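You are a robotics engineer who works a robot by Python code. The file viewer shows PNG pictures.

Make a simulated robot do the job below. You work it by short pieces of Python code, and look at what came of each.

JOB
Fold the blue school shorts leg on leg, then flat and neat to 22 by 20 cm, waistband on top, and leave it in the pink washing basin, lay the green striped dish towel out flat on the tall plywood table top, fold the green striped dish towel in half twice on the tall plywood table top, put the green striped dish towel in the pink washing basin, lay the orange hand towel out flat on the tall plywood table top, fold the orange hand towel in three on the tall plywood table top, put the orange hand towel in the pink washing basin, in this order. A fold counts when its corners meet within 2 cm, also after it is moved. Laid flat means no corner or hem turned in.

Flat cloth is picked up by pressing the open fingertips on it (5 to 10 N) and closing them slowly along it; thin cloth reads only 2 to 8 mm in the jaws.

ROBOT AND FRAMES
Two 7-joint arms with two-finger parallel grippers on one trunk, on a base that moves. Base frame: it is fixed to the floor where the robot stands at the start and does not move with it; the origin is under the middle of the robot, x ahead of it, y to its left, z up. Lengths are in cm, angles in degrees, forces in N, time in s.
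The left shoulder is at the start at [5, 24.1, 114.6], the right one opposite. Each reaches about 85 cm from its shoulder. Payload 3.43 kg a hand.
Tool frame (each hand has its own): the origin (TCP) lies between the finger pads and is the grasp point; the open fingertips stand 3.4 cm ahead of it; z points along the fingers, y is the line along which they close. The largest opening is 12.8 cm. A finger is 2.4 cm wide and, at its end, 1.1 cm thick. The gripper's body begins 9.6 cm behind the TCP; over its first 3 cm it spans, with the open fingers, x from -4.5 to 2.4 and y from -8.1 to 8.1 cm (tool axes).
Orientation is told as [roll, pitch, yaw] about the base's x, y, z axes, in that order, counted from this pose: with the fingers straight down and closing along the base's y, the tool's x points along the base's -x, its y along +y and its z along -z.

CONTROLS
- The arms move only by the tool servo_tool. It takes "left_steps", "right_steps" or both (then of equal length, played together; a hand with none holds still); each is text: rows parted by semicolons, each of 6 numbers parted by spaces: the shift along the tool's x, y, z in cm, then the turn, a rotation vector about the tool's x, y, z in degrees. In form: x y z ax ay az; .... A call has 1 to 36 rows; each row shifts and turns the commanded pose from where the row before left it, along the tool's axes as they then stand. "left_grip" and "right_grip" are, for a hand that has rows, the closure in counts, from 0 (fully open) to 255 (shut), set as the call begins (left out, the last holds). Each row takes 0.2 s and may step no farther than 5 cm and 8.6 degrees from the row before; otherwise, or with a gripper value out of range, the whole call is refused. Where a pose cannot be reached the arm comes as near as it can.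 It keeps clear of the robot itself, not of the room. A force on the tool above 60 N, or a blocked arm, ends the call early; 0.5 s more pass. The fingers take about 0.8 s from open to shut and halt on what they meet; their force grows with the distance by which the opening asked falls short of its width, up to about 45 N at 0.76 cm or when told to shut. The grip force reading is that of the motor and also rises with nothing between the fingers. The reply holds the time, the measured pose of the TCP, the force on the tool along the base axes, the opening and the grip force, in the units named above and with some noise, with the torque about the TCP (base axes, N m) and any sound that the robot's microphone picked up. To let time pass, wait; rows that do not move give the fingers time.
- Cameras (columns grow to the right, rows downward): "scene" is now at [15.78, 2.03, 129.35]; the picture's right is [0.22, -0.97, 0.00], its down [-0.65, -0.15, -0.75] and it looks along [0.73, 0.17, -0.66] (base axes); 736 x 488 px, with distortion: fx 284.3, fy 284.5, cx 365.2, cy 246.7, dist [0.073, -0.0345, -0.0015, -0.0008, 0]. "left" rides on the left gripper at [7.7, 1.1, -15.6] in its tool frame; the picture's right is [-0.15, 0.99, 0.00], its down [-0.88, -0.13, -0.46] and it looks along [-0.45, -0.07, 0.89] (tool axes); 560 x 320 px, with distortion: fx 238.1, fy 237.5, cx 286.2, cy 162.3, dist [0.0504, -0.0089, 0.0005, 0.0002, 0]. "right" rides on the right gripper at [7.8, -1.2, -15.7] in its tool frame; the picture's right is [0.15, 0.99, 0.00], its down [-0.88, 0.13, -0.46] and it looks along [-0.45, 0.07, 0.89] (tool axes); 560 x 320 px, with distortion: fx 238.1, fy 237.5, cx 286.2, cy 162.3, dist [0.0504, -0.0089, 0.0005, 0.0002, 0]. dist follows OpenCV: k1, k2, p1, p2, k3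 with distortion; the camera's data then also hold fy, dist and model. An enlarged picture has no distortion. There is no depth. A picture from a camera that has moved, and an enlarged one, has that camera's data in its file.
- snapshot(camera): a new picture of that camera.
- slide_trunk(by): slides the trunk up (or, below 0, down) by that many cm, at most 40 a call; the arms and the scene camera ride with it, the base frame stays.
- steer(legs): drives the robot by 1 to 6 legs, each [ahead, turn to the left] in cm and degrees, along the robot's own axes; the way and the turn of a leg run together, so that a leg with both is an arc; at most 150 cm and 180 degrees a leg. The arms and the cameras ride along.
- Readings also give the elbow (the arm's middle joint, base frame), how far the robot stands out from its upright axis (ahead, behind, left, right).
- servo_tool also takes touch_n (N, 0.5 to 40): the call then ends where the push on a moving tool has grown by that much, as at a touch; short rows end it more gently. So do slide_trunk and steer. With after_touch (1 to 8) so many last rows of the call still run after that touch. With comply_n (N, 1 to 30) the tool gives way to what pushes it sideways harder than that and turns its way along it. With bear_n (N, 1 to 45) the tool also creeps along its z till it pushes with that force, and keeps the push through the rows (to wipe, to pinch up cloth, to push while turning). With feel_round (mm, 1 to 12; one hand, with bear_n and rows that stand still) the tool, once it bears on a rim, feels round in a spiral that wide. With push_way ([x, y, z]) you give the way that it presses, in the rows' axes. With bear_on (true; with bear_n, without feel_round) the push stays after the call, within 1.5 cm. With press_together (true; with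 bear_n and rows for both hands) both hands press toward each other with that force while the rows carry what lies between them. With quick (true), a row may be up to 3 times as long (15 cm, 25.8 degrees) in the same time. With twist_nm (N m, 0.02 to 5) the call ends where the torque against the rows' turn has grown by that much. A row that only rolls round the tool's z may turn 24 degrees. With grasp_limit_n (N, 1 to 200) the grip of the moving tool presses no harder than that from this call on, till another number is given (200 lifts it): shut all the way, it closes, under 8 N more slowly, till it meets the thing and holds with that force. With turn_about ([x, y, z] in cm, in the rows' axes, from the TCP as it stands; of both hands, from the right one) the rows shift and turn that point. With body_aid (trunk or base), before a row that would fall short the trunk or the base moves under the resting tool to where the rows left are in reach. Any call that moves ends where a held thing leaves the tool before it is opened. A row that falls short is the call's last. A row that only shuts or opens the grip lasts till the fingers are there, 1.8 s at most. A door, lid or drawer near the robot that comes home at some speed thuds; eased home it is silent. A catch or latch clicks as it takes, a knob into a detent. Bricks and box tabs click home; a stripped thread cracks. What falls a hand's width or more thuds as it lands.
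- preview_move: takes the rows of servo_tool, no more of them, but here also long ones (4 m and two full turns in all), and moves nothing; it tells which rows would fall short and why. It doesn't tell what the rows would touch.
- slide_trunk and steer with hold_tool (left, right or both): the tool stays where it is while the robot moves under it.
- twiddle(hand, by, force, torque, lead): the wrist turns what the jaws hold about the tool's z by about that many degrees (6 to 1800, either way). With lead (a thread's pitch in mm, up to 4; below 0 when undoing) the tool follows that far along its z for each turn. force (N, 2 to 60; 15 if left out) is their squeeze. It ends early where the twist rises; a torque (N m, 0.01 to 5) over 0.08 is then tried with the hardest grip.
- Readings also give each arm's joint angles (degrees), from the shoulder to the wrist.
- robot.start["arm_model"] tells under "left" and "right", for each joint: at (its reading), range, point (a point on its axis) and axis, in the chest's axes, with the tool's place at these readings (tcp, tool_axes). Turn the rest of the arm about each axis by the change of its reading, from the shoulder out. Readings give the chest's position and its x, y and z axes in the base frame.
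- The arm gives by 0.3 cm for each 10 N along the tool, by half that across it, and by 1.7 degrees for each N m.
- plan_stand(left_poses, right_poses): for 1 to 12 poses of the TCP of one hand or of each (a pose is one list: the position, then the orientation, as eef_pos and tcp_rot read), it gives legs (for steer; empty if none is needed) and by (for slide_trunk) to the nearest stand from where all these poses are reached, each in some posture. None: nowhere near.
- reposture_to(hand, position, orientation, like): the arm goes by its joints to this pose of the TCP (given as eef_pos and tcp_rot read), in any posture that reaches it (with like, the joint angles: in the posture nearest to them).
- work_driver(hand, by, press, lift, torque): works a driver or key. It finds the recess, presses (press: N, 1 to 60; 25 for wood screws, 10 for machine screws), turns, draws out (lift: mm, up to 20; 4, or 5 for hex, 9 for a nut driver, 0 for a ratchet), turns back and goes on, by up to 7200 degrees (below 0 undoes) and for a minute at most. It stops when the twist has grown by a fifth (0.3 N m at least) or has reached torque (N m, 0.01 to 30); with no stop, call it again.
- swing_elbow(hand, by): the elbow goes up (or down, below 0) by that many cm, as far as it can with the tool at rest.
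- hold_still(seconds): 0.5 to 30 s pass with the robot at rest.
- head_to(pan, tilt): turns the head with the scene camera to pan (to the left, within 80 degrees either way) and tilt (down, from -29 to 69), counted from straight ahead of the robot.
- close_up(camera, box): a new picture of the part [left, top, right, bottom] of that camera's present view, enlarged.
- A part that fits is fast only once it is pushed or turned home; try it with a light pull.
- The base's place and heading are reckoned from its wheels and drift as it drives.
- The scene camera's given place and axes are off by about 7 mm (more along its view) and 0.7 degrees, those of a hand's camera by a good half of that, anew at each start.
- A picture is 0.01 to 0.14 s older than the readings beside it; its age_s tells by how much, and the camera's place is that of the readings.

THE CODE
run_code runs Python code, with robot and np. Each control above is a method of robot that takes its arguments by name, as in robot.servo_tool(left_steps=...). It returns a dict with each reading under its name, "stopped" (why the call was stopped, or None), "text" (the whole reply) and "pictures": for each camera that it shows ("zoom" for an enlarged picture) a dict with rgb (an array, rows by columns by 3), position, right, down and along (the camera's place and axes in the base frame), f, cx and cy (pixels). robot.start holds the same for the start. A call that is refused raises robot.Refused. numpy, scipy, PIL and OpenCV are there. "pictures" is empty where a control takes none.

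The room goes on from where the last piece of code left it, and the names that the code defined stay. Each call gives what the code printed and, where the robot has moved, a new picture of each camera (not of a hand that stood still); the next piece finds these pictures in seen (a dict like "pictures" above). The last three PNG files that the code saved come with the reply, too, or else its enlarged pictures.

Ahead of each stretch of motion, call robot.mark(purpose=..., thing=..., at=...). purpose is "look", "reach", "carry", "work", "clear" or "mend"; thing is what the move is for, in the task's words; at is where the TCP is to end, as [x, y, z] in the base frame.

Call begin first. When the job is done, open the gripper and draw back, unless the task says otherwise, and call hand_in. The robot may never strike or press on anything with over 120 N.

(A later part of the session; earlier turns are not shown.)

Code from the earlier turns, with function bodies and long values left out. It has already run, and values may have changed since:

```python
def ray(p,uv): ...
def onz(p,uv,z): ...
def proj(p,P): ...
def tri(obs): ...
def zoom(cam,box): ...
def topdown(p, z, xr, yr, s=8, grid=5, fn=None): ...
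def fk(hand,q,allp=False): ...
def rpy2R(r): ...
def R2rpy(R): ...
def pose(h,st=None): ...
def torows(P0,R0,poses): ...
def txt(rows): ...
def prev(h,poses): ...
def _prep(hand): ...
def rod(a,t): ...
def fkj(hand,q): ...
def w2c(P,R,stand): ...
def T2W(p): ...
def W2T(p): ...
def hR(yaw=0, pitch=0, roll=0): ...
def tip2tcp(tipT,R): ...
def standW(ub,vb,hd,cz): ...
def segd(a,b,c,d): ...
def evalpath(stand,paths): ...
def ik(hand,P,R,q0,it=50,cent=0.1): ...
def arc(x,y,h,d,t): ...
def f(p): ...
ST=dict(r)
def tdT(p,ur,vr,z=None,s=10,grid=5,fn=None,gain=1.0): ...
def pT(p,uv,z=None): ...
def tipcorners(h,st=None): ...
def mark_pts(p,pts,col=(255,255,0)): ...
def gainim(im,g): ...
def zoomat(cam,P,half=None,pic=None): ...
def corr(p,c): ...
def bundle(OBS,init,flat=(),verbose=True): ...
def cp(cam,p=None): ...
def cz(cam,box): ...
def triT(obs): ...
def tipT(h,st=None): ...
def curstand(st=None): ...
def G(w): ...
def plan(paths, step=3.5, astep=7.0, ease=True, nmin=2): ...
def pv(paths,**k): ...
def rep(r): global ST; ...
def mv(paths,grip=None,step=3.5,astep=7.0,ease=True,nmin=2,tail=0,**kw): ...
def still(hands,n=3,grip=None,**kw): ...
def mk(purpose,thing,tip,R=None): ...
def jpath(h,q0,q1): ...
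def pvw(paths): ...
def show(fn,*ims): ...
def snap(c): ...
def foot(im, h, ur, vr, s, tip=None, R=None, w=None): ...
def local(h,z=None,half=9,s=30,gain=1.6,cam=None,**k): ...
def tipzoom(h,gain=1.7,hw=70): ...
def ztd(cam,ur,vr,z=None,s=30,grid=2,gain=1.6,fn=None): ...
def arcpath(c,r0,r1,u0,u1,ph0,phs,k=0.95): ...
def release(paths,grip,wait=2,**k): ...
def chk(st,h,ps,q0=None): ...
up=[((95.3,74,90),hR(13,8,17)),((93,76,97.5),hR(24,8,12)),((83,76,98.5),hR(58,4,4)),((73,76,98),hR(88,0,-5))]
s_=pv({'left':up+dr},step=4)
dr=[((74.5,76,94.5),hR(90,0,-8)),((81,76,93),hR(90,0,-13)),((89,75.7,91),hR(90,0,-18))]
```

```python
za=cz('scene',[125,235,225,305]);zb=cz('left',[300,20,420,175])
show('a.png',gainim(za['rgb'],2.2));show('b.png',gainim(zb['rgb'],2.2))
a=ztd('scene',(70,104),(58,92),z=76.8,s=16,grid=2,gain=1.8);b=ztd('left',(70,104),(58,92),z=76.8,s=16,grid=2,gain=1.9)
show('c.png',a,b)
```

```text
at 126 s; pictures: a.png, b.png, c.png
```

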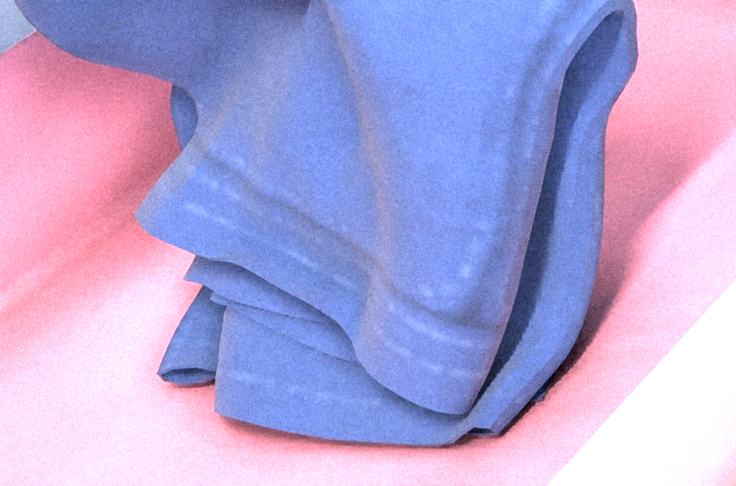

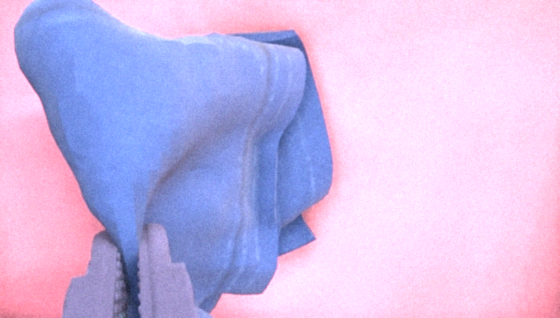

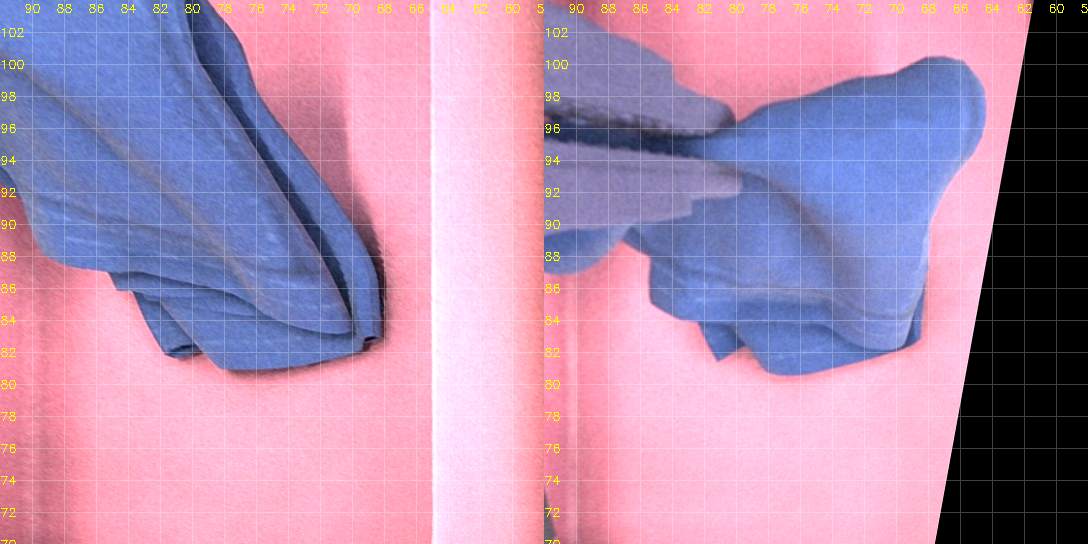

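```python
dr=[((91.5,72,89.5),hR(90,0,-19)),((96.5,70,85),hR(91,0,-22)),((101,69.7,78.8),hR(92,0,-24))]
s_=pv({'left':dr},step=2);print(s_)
if 'every row' in s_:
    mk('carry','blue school shorts',*dr[-1])
    mv({'left':dr},step=1.8,astep=6)
    a=ztd('scene',(76,110),(56,90),z=77,s=16,grid=2,gain=1.8);b=ztd('left',(76,110),(56,90),z=77,s=16,grid=2,gain=1.9)
    show('c.png',a,b)
    show('a.png',gainim(zoom('scene',[135,205,275,315])['rgb'],2.0),gainim(zoom('left',[230,0,520,200])['rgb'],1.9))
```

```text
11 rows: every row is in reach
t=128.6 stop=None
  L tip [101.09  69.68  78.99] w=0.68 gf=25.3 F=[-0.3  2.5  0.7] q=[  91   77 -116   57  -72   44  -98]
  R tip [ 64.2  -25.94  92.97] w=4.20 gf=0.0 F=[-0.8 -0.4  0.4] q=[  94   69  -84  115  -85   98 -133]
  * left joints allow a turn about the tool's z of: [70.0, -270.0]
at 129 s; pictures: scene, left, c.png, a.png
```

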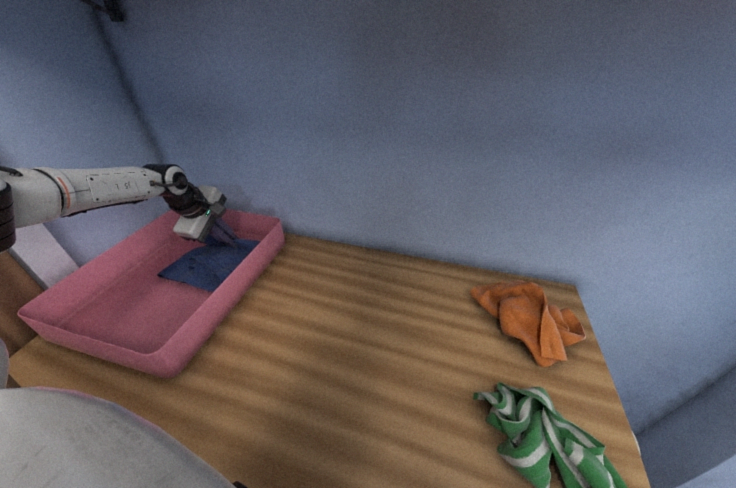

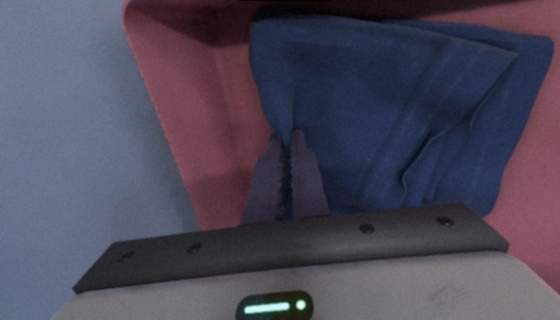

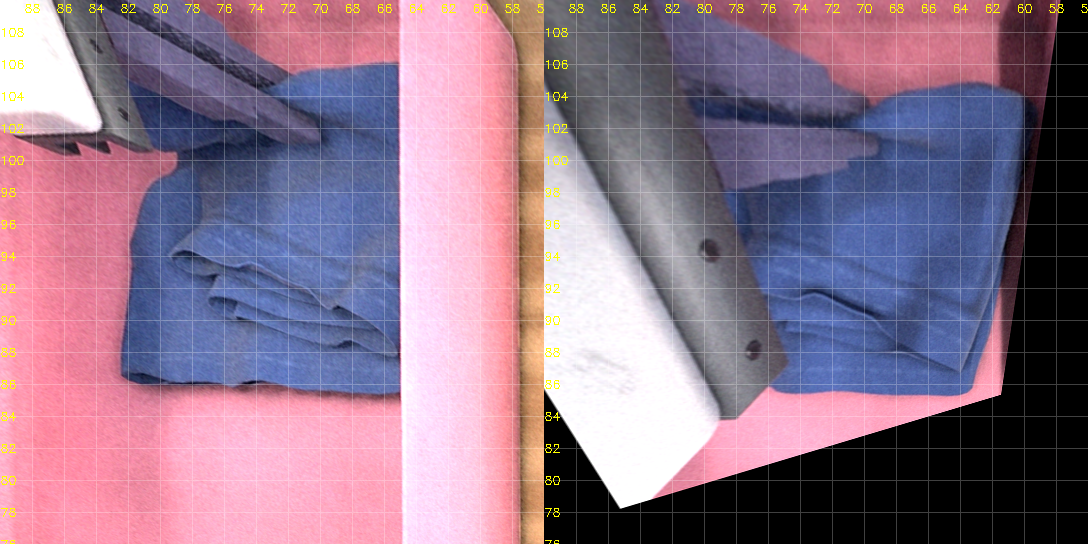

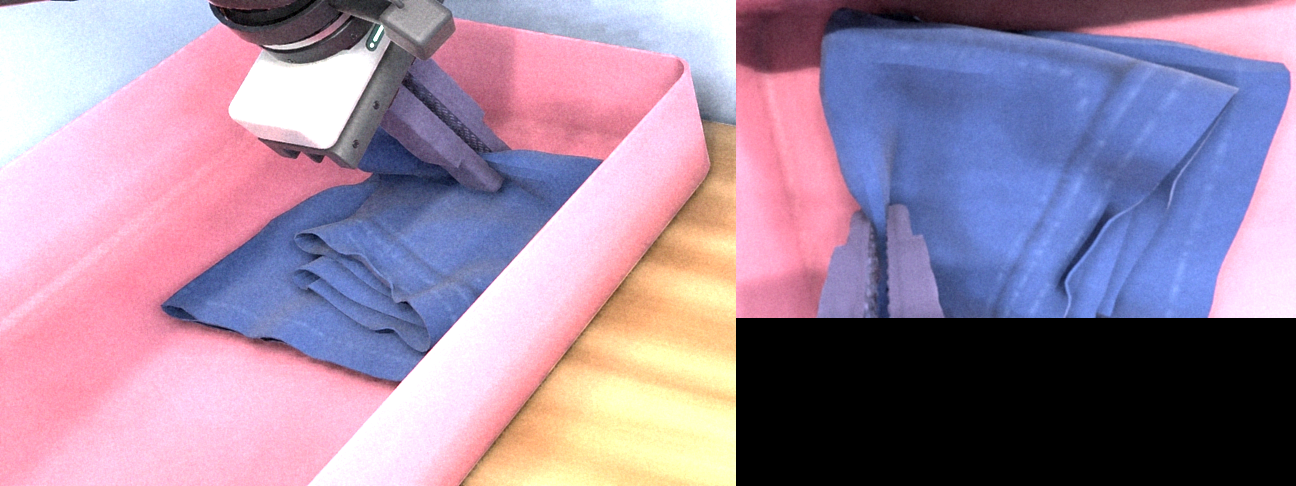

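```python
za=cz('scene',[155,250,225,297]);show('a.png',gainim(za['rgb'],2.3))
zb=cz('left',[440,15,560,110]);zc=cz('left',[430,120,560,225]);show('b.png',gainim(zb['rgb'],2.3),gainim(zc['rgb'],2.3))
```

```text
at 129 s; pictures: a.png, b.png
```

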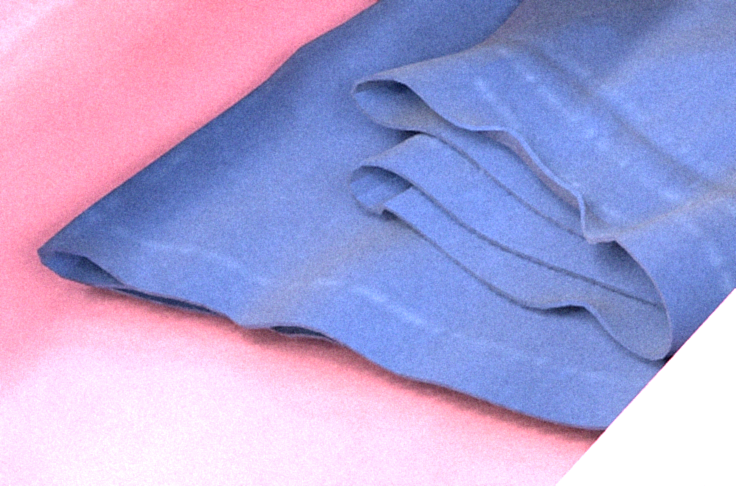

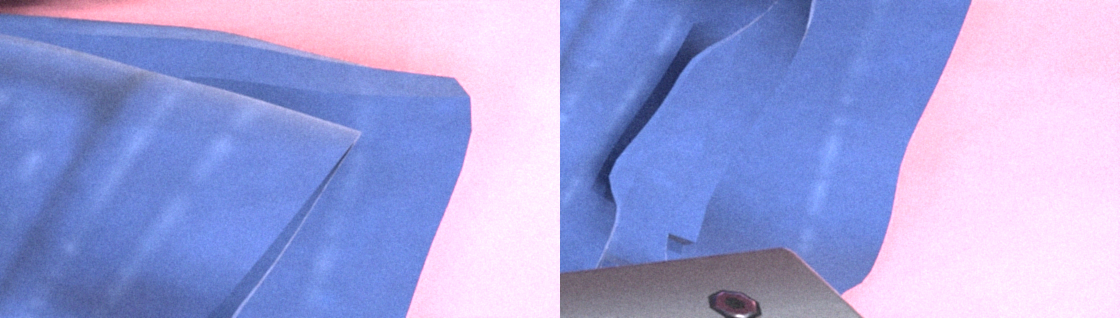

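```python
up=[((97,71,85),hR(91,0,-20)),((91,72,94),hR(90,0,-14)),((83,72,102),hR(90,4,-10)),((70,72,104),hR(90,8,-8)),((59.5,72,103),hR(90,8,-5)),((58,72,98),hR(90,4,-5))]
ov=[((63,72,97),hR(90,2,-5)),((69,72,95.5),hR(90,0,-5)),((74.5,72,91.5),hR(90,0,-5)),((79,72,87.5),hR(90,0,-5))]
fin=[((84,72,84),hR(90,0,-8)),((92,72,80.5),hR(90,0,-15)),((101,71.5,79),hR(91,0,-24))]
print(pv({'left':up+ov},step=4.5));print(pvw({'left':up+ov+fin}))
print(chk(curstand(),'left',up+ov+fin))
```

```text
20 rows: every row is in reach
every row is in reach
[[  83   85  -91   64  -85   63  -95    0    0]
 [  91   91  -80   70  -92   86  -96    0    0]
 [  84   99  -59   83  -96  105  -92    0    0]
 [  63  130  -52  105  -77   93  -93    0    0]
 [  77  143  -60  115  -78  100  -99    0    0]
 [  84  146  -70  116  -81   97 -102    0    0]
 [  76  138  -71  111  -78   90  -99    0    0]
 [  67  128  -69  103  -75   84  -97    0    0]
 [  60  119  -69   96  -77   78  -95    0    0]
 [  56  109  -69   89  -78   73  -94    0    0]
 [  53  101  -69   81  -80   68  -94    0    0]
 [  53   89  -68   68  -83   61  -97    0    0]
 [  56   76  -66   51  -85   54 -102    0    0]]
at 129 s; pictures: scene
```

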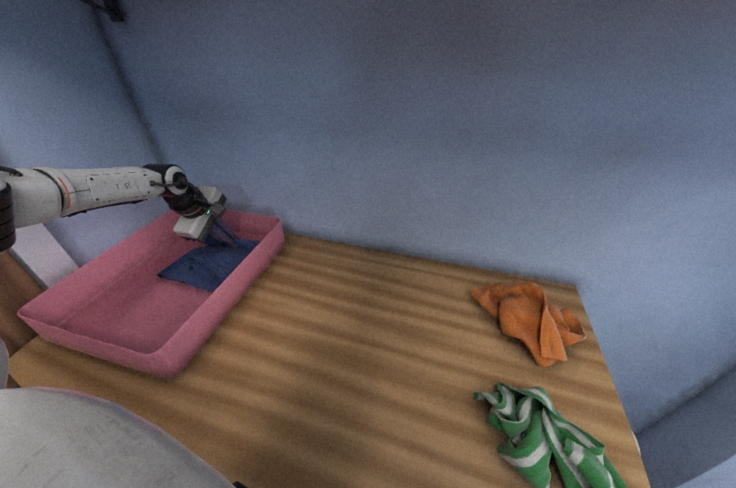

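```python
mk('mend','blue school shorts',(99,75,86),hR(91,0,-22))
mv({'left':[((99,75,86),hR(91,0,-22))]},step=1.8)
za=cz('scene',[150,235,250,302]);show('a.png',gainim(za['rgb'],2.3))
zb=cz('left',[300,10,500,190]);show('b.png',gainim(zb['rgb'],2.3))
```

```text
t=130.4 stop=None
  L tip [98.99 75.11 85.95] w=0.68 gf=24.2 F=[-0.6  2.  -1. ] q=[  98   80 -111   48  -74   61 -108]
  R tip [ 64.24 -25.93  92.95] w=4.20 gf=0.1 F=[-0.8 -1.1 -0.2] q=[  94   69  -84  115  -85   98 -133]
  * left joints allow a turn about the tool's z of: [60.0, -280.0]
at 131 s; pictures: scene, left, a.png, b.png
```

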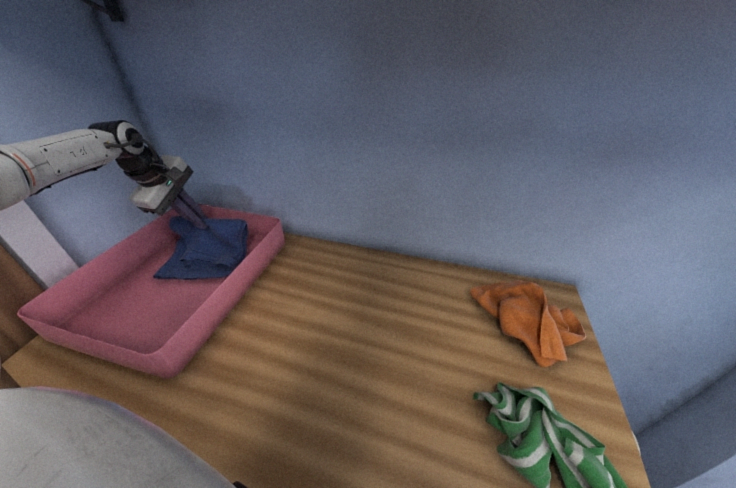

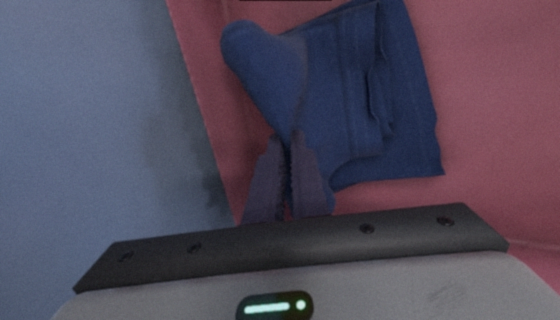

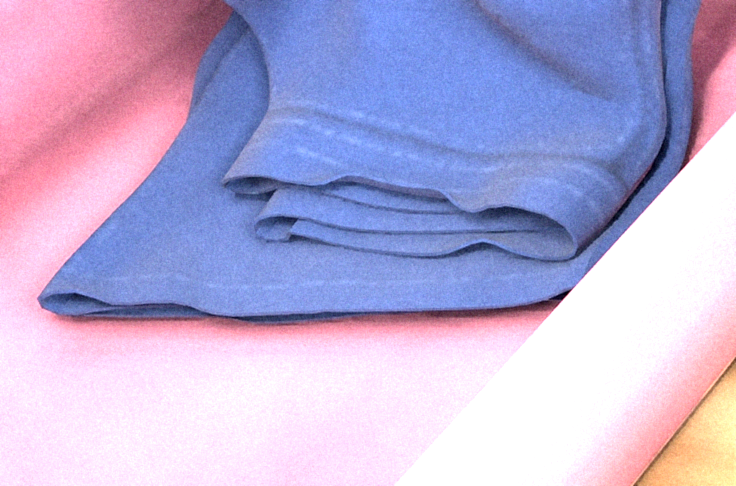

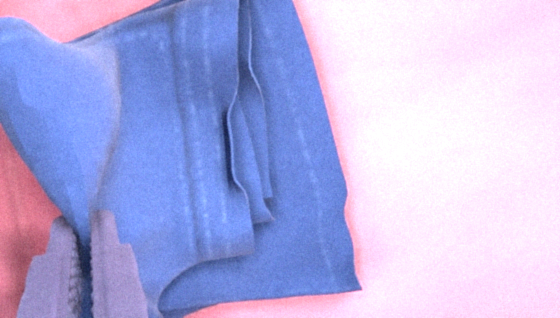

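```python
up=[((94,74,95),hR(90,0,-16)),((84,73,102.5),hR(90,4,-10)),((70,72,104),hR(90,8,-8)),((59.5,72,103),hR(90,8,-5)),((58,72,98),hR(90,4,-5))]
s_=pv({'left':up+ov},step=4);print(s_)
if 'every row' in s_:
    mk('mend','blue school shorts',*ov[-1])
    mv({'left':up},step=3.2)
    p0=snap('scene')['rgb'];
    mv({'left':ov},step=2.0)
    show('a.png',gainim(zoom('scene',[20,240,230,390])['rgb'],2.0),gainim(zoom('left',[180,0,520,240])['rgb'],2.0))
```

```text
21 rows: every row is in reach
t=135.1 stop=None
  L tip [57.95 71.99 97.78] w=0.68 gf=25.3 F=[1.2 1.7 0.3] q=[  89  145  -70  117  -84  101 -102]
  R tip [ 64.24 -25.93  92.95] w=4.20 gf=0.1 F=[-0.6 -1.  -0.1] q=[  94   69  -84  115  -85   98 -133]
  * left joints allow a turn about the tool's z of: [70.0, -270.0]
t=139.2 stop=None
  L tip [79.05 71.94 87.47] w=0.68 gf=25.2 F=[-3.   3.  -0.7] q=[ 83 108 -86  89 -87  82 -93]
  R tip [ 64.23 -25.93  92.96] w=4.20 gf=0.1 F=[-1.3 -1.1  1.2] q=[  94   69  -85  115  -84   98 -133]
  * left joints allow a turn about the tool's z of: [70.0, -260.0]
at 140 s; pictures: scene, left, a.png
```

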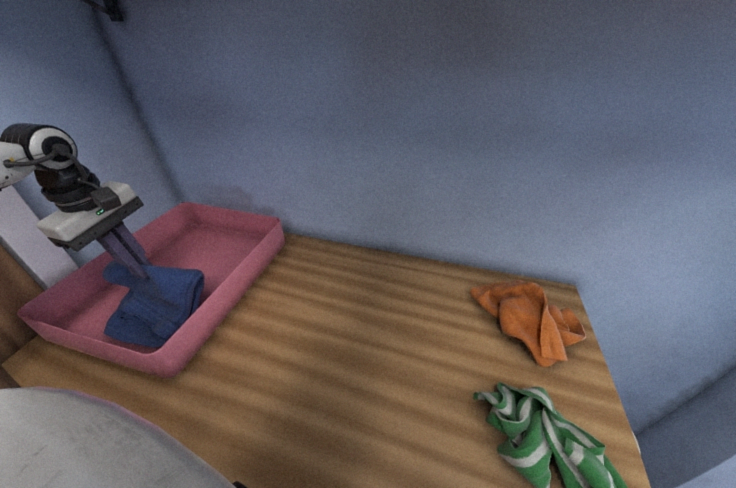

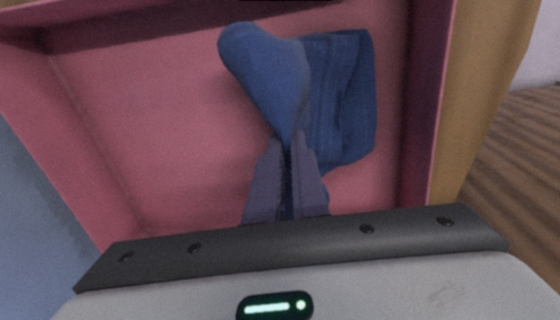

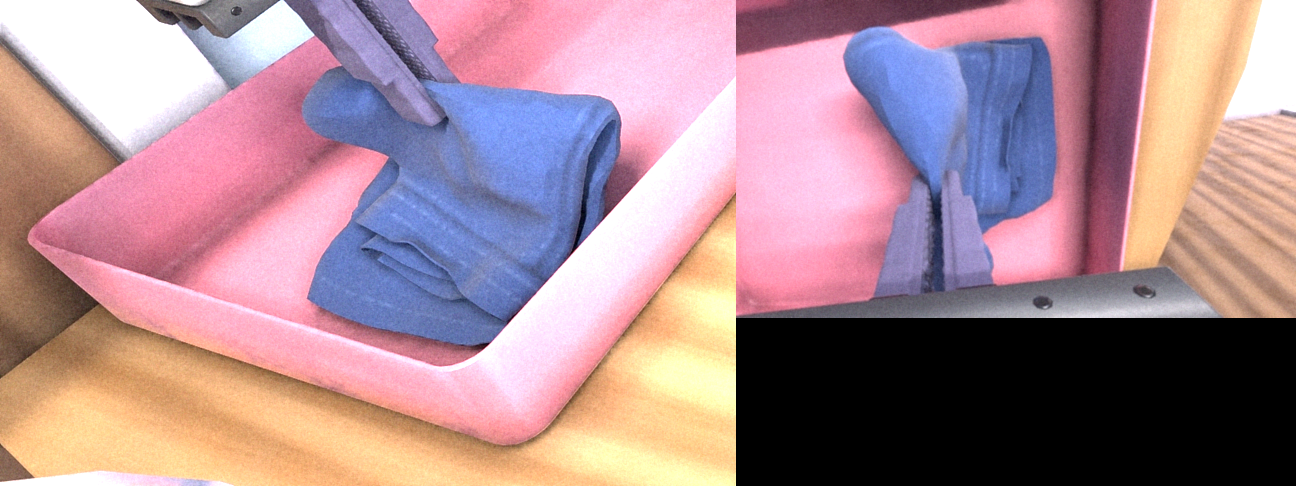

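```python
a=ztd('scene',(62,92),(56,90),z=77,s=16,grid=2,gain=1.8);b=ztd('left',(62,92),(56,90),z=77,s=16,grid=2,gain=1.9)
show('c.png',a,b)
za=cz('scene',[92,285,187,353]);show('a.png',gainim(za['rgb'],2.3))
zb=cz('left',[290,20,420,190]);show('b.png',gainim(zb['rgb'],2.3))
```

```text
at 140 s; pictures: c.png, a.png, b.png
```

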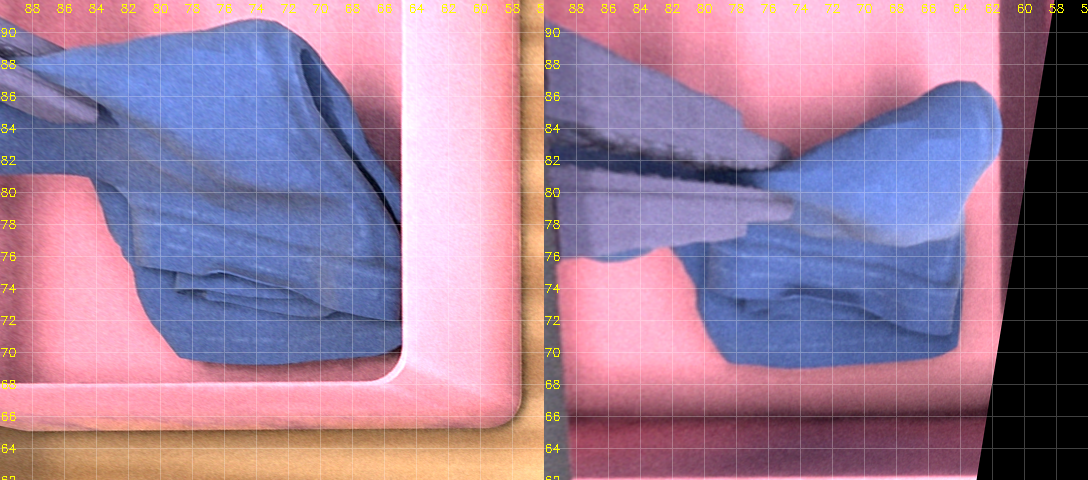

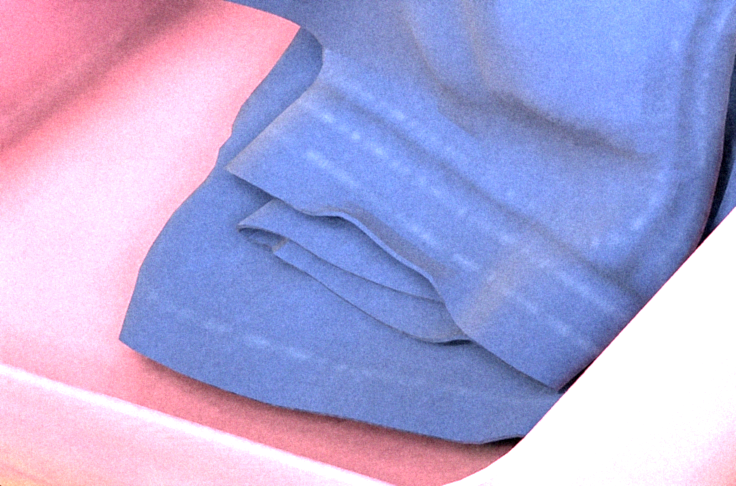

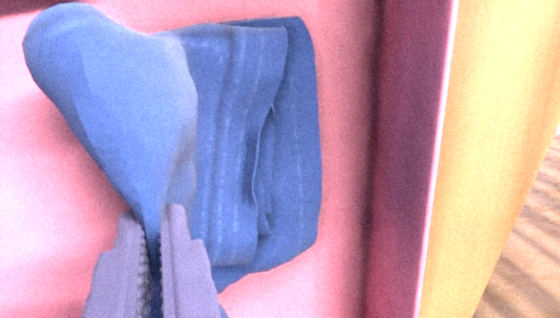

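```python
outp=[((79,70,97),hR(95,2,-3)),((78,60,104),hR(112,3,0)),((73,36,103),hR(148,0,0)),((70,18,98),hR(176,-3,0))]
sweep=[((72,17,93.7),hR(180,-3,0)),((83,19,92),hR(180,-3,0)),((90.5,26,87.5),hR(180,-3,0)),((94,36,81),hR(180,-3,-3))]
slide=[((95,46,82),hR(180,-4,-5)),((95.5,54,87),hR(180,-6,-8)),((96,61,88),hR(180,-8,-10)),((96,70,84),hR(180,-11,-14)),((96,81.5,79),hR(180,-15,-20))]
print(pv({'left':outp},step=4));print(pvw({'left':outp+sweep+slide}))
print(chk(curstand(),'left',outp+sweep+slide))
```

```text
18 rows: every row is in reach
every row is in reach
[[ 88 103 -71  90 -92 104 -83   0   0]
 [ 23 120 -19 100 -64  94 -53   0   0]
 [ -4 127  21 126 -51  80  24   0   0]
 [-47 146  66 125 -62  74  92   0   0]
 [-57 147  68 123 -71  74  98   0   0]
 [-57 147  56 104 -69  70  76   0   0]
 [-59 144  43  93 -67  63  58   0   0]
 [-62 141  30  86 -65  54  44   0   0]
 [-56 133  21  84 -64  54  32   0   0]
 [-45 126  16  82 -68  60  24   0   0]
 [-41 121  12  77 -70  60  17   0   0]
 [-45 117   7  69 -72  51   9   0   0]
 [-66 116   6  50 -54  37  -8   0   0]]
at 140 s; pictures: scene
```

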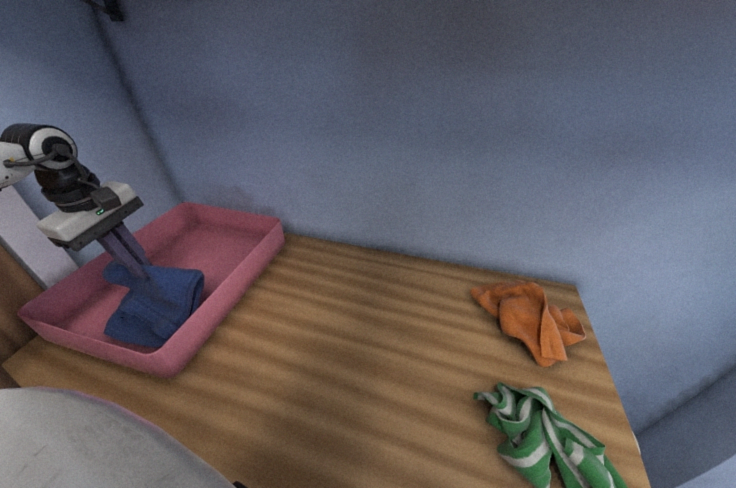

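```python
mk('mend','blue school shorts',*sweep[-1])
mv({'left':outp},step=3.5,astep=6.5)
s_=pv({'left':sweep},step=2.2);print(s_)
if 'every row' in s_:
    mv({'left':sweep},step=2.2)
    a=ztd('scene',(70,110),(8,48),z=76.8,s=16,grid=2,gain=1.6);b=ztd('left',(70,110),(8,48),z=76.8,s=16,grid=2,gain=1.8)
    show('c.png',a,b)
    show('a.png',gainim(zoom('scene',[280,250,440,370])['rgb'],1.9))
```

```text
t=144.4 stop=None
  L tip [69.88 17.99 98.17] w=0.68 gf=25.2 F=[ 1.2  1.4 -1.4] q=[-45 147  65 125 -61  73  91]
  R tip [ 64.22 -25.94  92.96] w=4.20 gf=0.1 F=[-0.4  0.4  1. ] q=[  93   69  -84  115  -85   98 -132]
  * left joints allow a turn about the tool's z of: [270.0, -80.0]
20 rows: every row is in reach
t=149.6 stop=None
  L tip [93.97 35.94 80.93] w=0.68 gf=24.7 F=[ 0.1  0.6 -0.4] q=[-66 136  40  86 -73  59  47]
  R tip [ 64.21 -25.93  92.96] w=4.20 gf=0.0 F=[-1.2 -0.6  0.8] q=[  93   69  -84  115  -85   98 -132]
  * left joints allow a turn about the tool's z of: [210.0, -130.0]
at 152 s; pictures: scene, left, c.png, a.png
```

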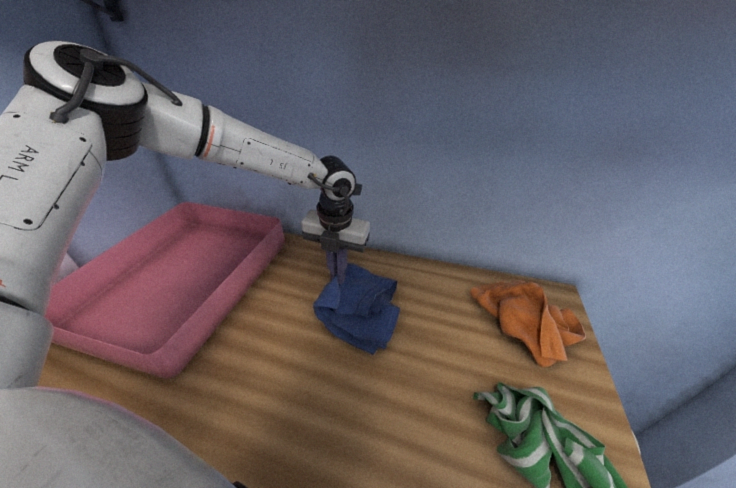

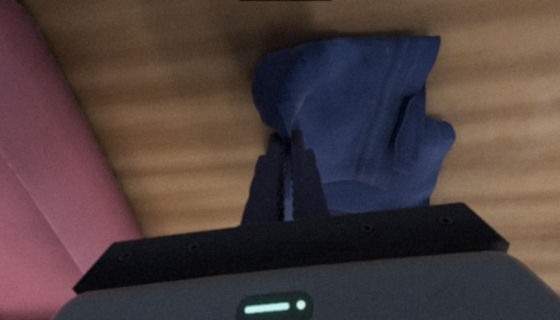

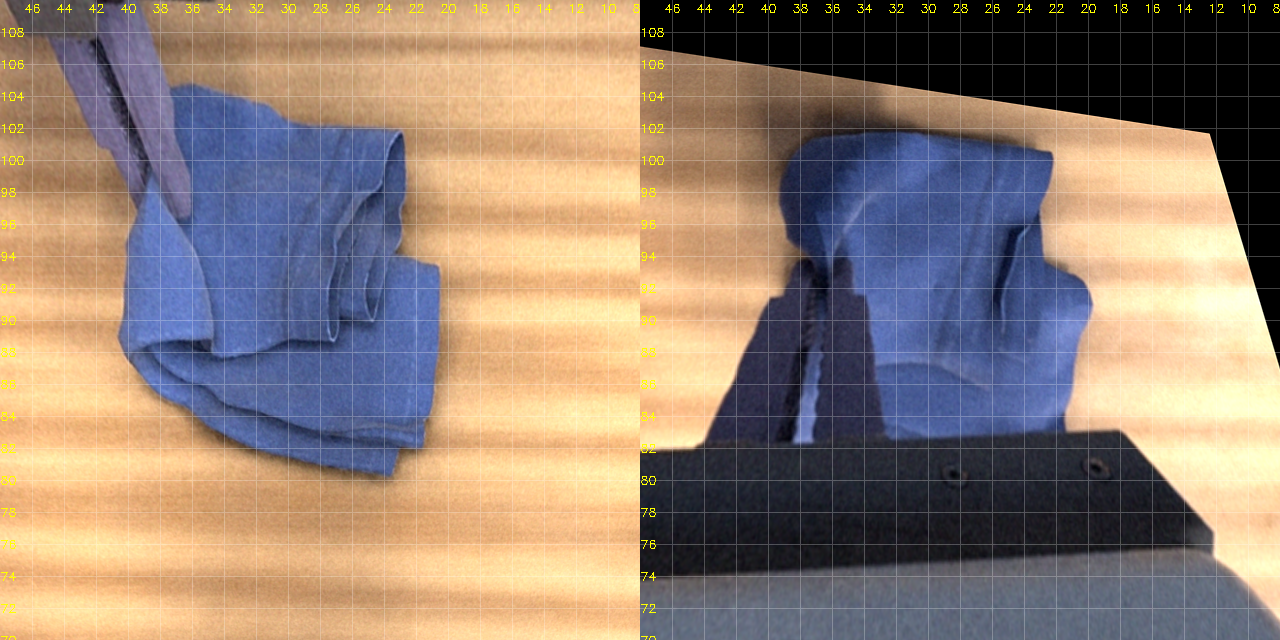

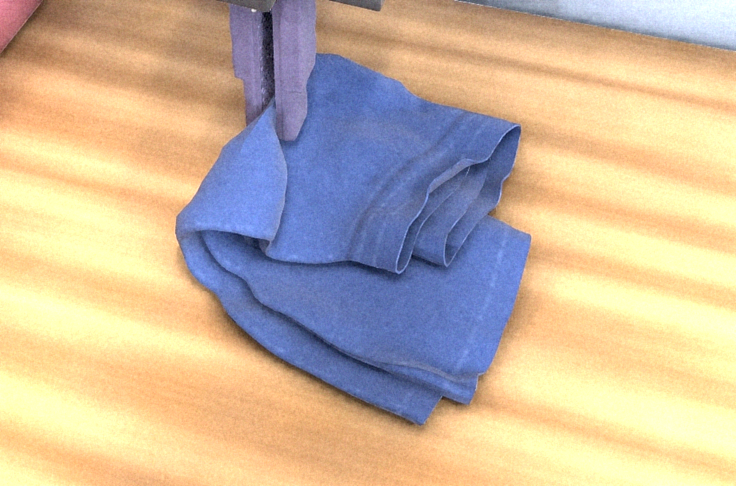

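```python
p={'left':[((91,32,87),hR(180,-3,0)),((87.5,30.5,91.5),hR(180,-3,0))]}
s_=pv(p,step=2);print(s_)
if 'every row' in s_:
    mk('mend','blue school shorts',*p['left'][-1])
    mv(p,step=2)
    show('a.png',gainim(zoom('scene',[280,240,440,380])['rgb'],1.9),gainim(zoom('left',[200,0,500,220])['rgb'],2.0))
```

```text
8 rows: every row is in reach
t=153.6 stop=None
  L tip [87.53 30.56 91.48] w=0.68 gf=24.6 F=[ 2.1  2.8 -1.6] q=[-50 134  42 103 -69  68  57]
  R tip [ 64.23 -25.94  92.95] w=4.20 gf=0.0 F=[ 0.  -1.   0.7] q=[  93   69  -84  115  -85   98 -132]
  * left joints allow a turn about the tool's z of: [230.0, -120.0]
at 154 s; pictures: scene, left, a.png
```

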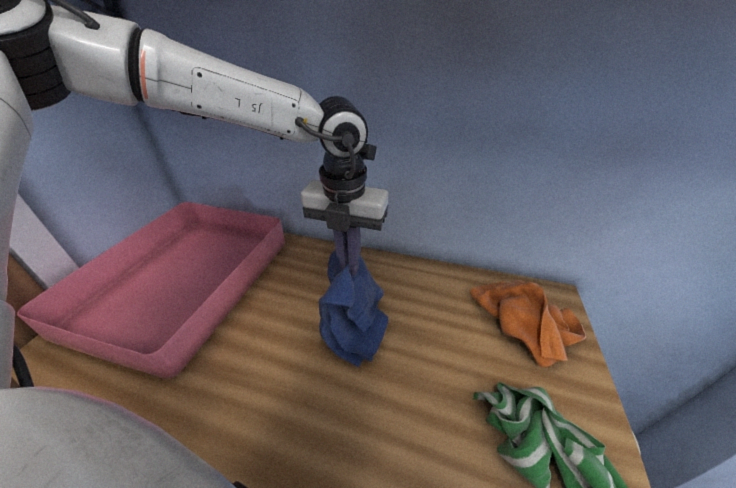

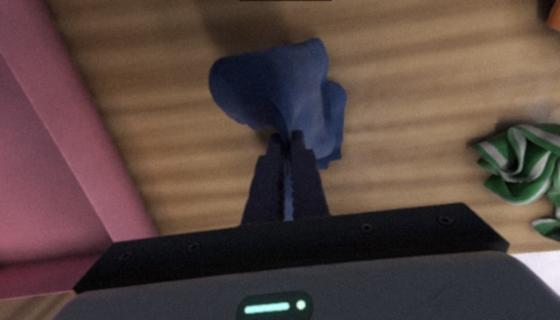

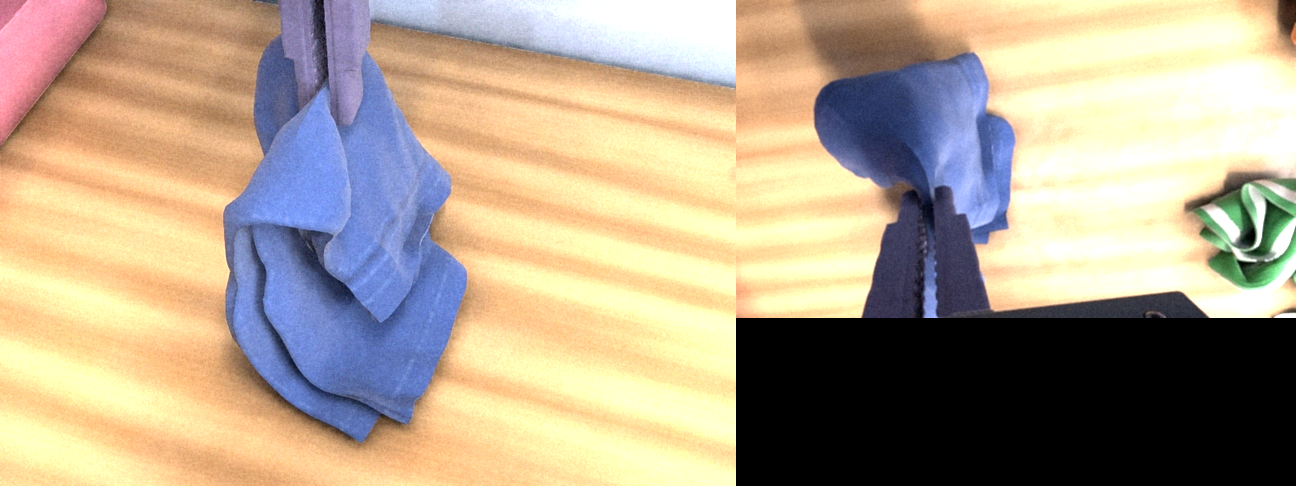

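```python
p={'left':[((81,32,91),hR(180,0,0)),((77,34.5,86.5),hR(180,0,0)),((76.5,38,78.6),hR(180,0,-3))]}
s_=pv(p,step=2);print(s_)
if 'every row' in s_:
    mk('mend','blue school shorts',*p['left'][-1])
    mv(p,step=1.8)
    a=ztd('scene',(58,98),(8,48),z=76.8,s=16,grid=2,gain=1.6);b=ztd('left',(58,98),(8,48),z=76.8,s=16,grid=2,gain=1.8)
    show('c.png',a,b)
    show('a.png',gainim(zoom('scene',[240,280,420,420])['rgb'],1.9))
```

```text
12 rows: every row is in reach
t=157.4 stop=None
  L tip [76.54 38.03 78.64] w=0.68 gf=25.0 F=[-0.8  1.5  4.7] q=[-53 120  26 124 -94  58  71]
  R tip [ 64.2  -25.94  92.96] w=4.20 gf=0.1 F=[-1.9 -1.6  0.3] q=[  93   69  -84  115  -85   98 -132]
  * left joints allow a turn about the tool's z of: [240.0, -100.0]
at 160 s; pictures: scene, left, c.png, a.png
```

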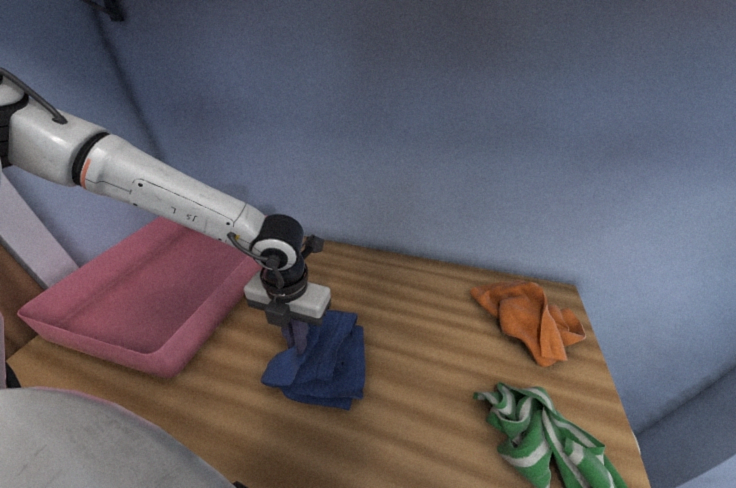

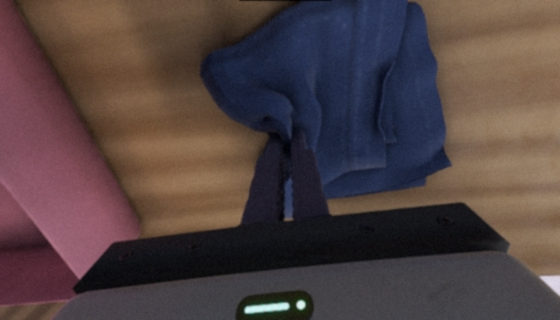

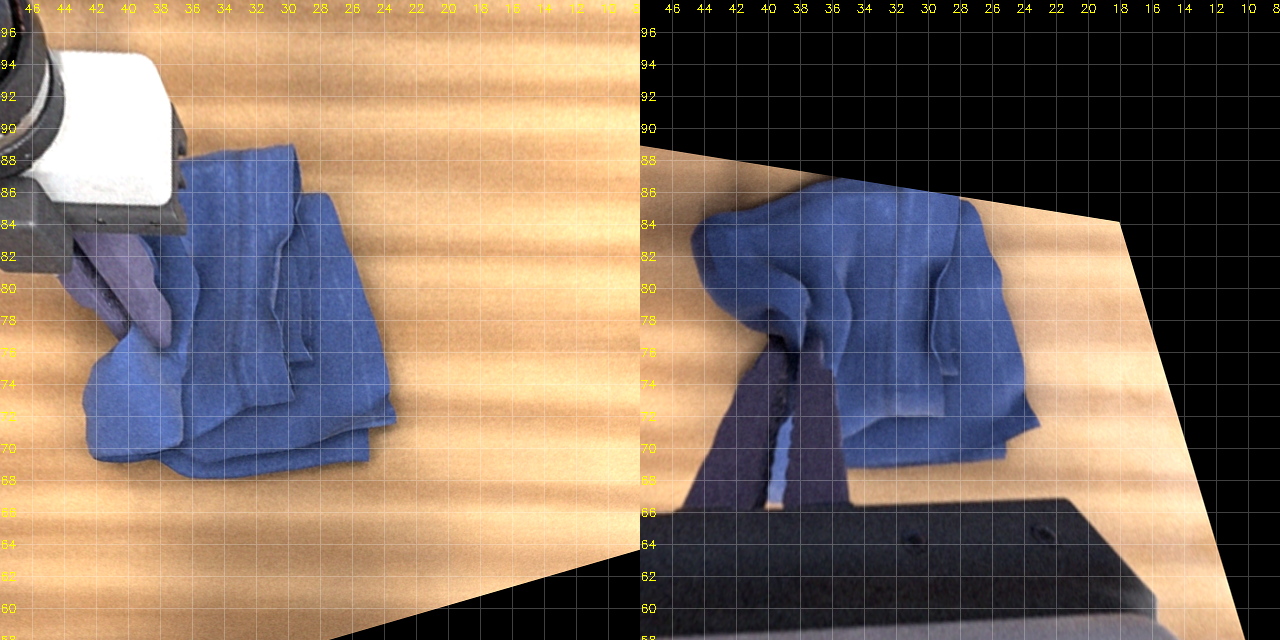

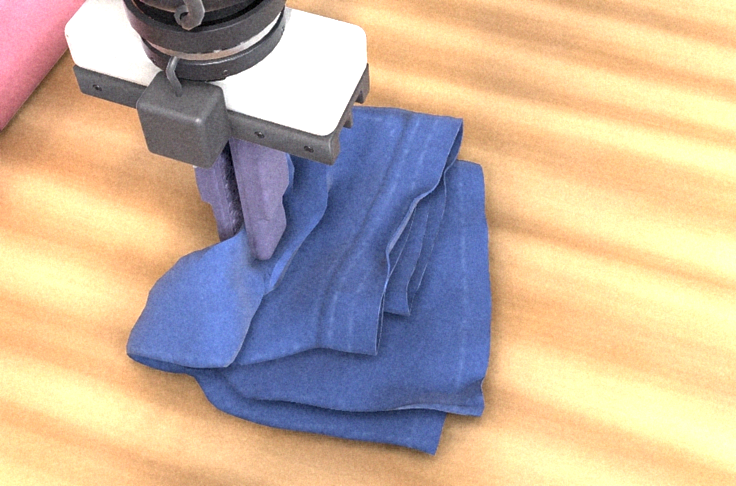

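```python
p={'left':[((76.7,39.5,81),hR(180,0,0)),((78,37,86),hR(180,0,0))]}
mk('clear','blue school shorts',*p['left'][-1])
release(p,{'left':4.8},wait=3,step=2.2)
a=ztd('scene',(58,98),(12,52),z=77.5,s=16,grid=2,gain=1.6);b=ztd('left',(58,98),(12,52),z=77.5,s=16,grid=2,gain=1.8)
show('c.png',a,b)
show('a.png',gainim(zoom('scene',[240,280,420,420])['rgb'],1.9))
```

```text
t=163.3 stop=None
  L tip [78.04 36.94 85.95] w=4.85 gf=0.0 F=[-0.4  1.9 -1.7] q=[-41 118  28 124 -81  66  63]
  R tip [ 64.22 -25.93  92.97] w=4.20 gf=0.2 F=[-1.  -1.4  0.6] q=[  93   69  -84  115  -85   98 -132]
  * left joints allow a turn about the tool's z of: [230.0, -110.0]
at 163 s; pictures: scene, left, c.png, a.png
```

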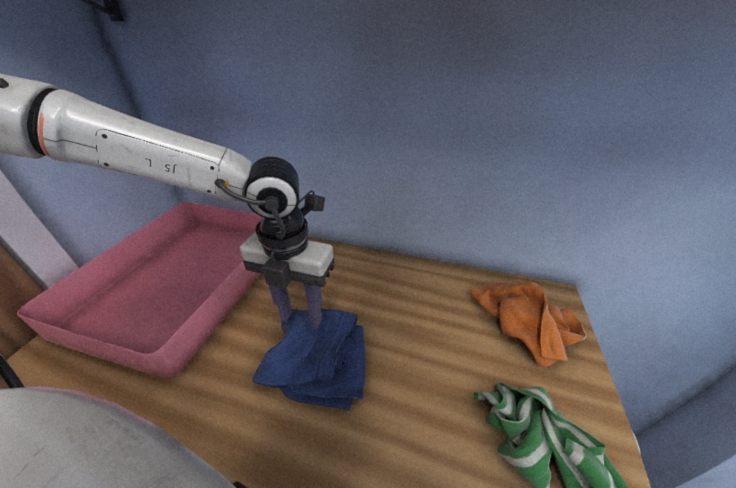

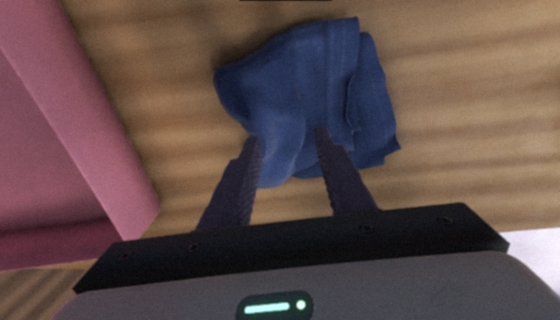

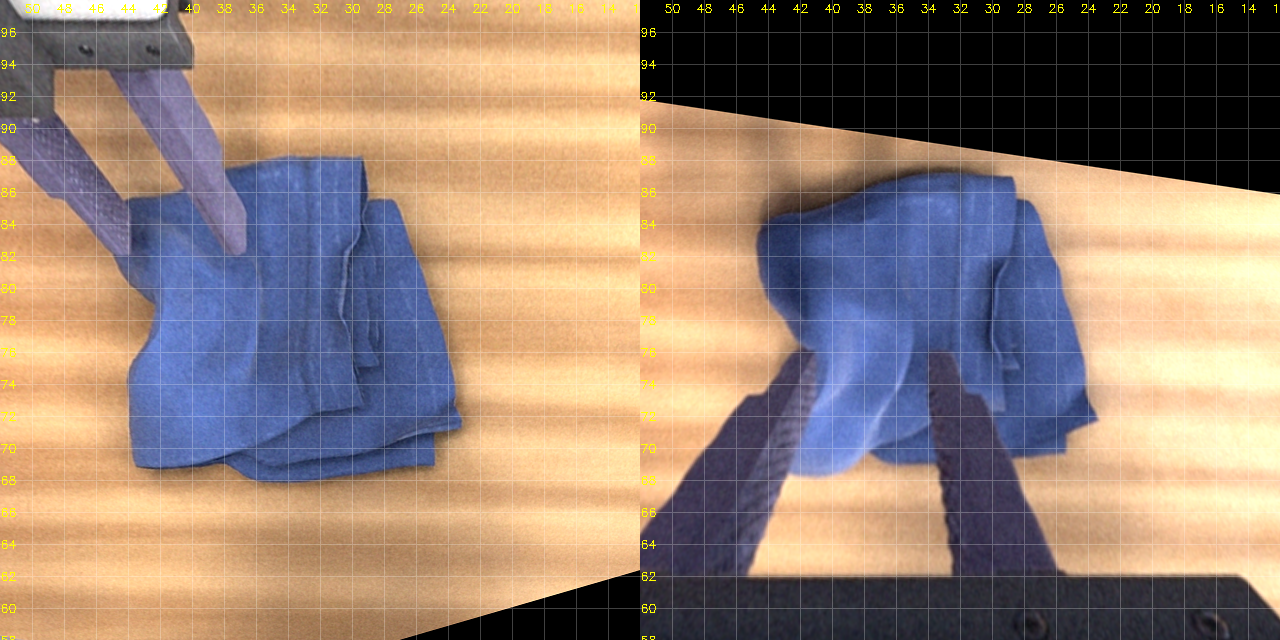

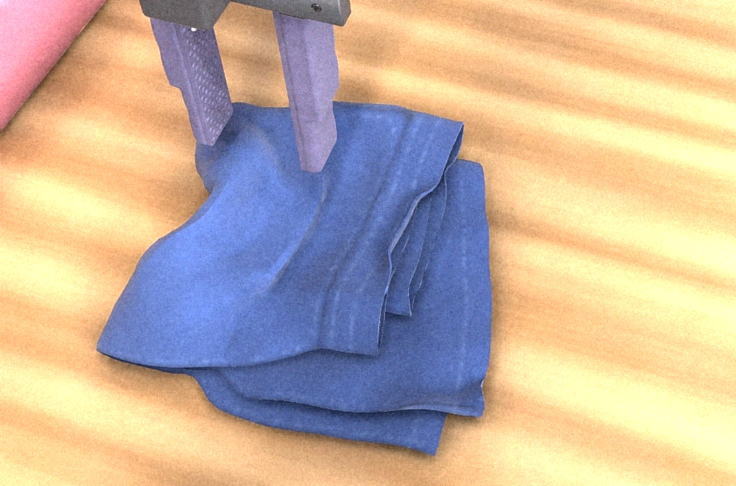

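```python
Rg=hR(178,0,-2)
mk('mend','blue school shorts',(80.7,30.1,77.5),Rg)
mv({'left':[((80.5,31,82.5),Rg),((80.7,30.1,80),Rg)]},step=2.2)
show('b.png',local('left',z=77.8),local('left',z=77.8,cam='scene'))
```

```text
t=165.0 stop=None
  L tip [80.67 30.08 79.97] w=4.85 gf=0.0 F=[-1.6  1.  -0.1] q=[-60 136  36 114 -81  55  71]
  R tip [ 64.23 -25.94  92.97] w=4.20 gf=0.0 F=[-0.6 -3.   1.2] q=[  94   69  -84  115  -85   98 -132]
  * left joints allow a turn about the tool's z of: [240.0, -100.0]
at 165 s; pictures: scene, left, b.png
```

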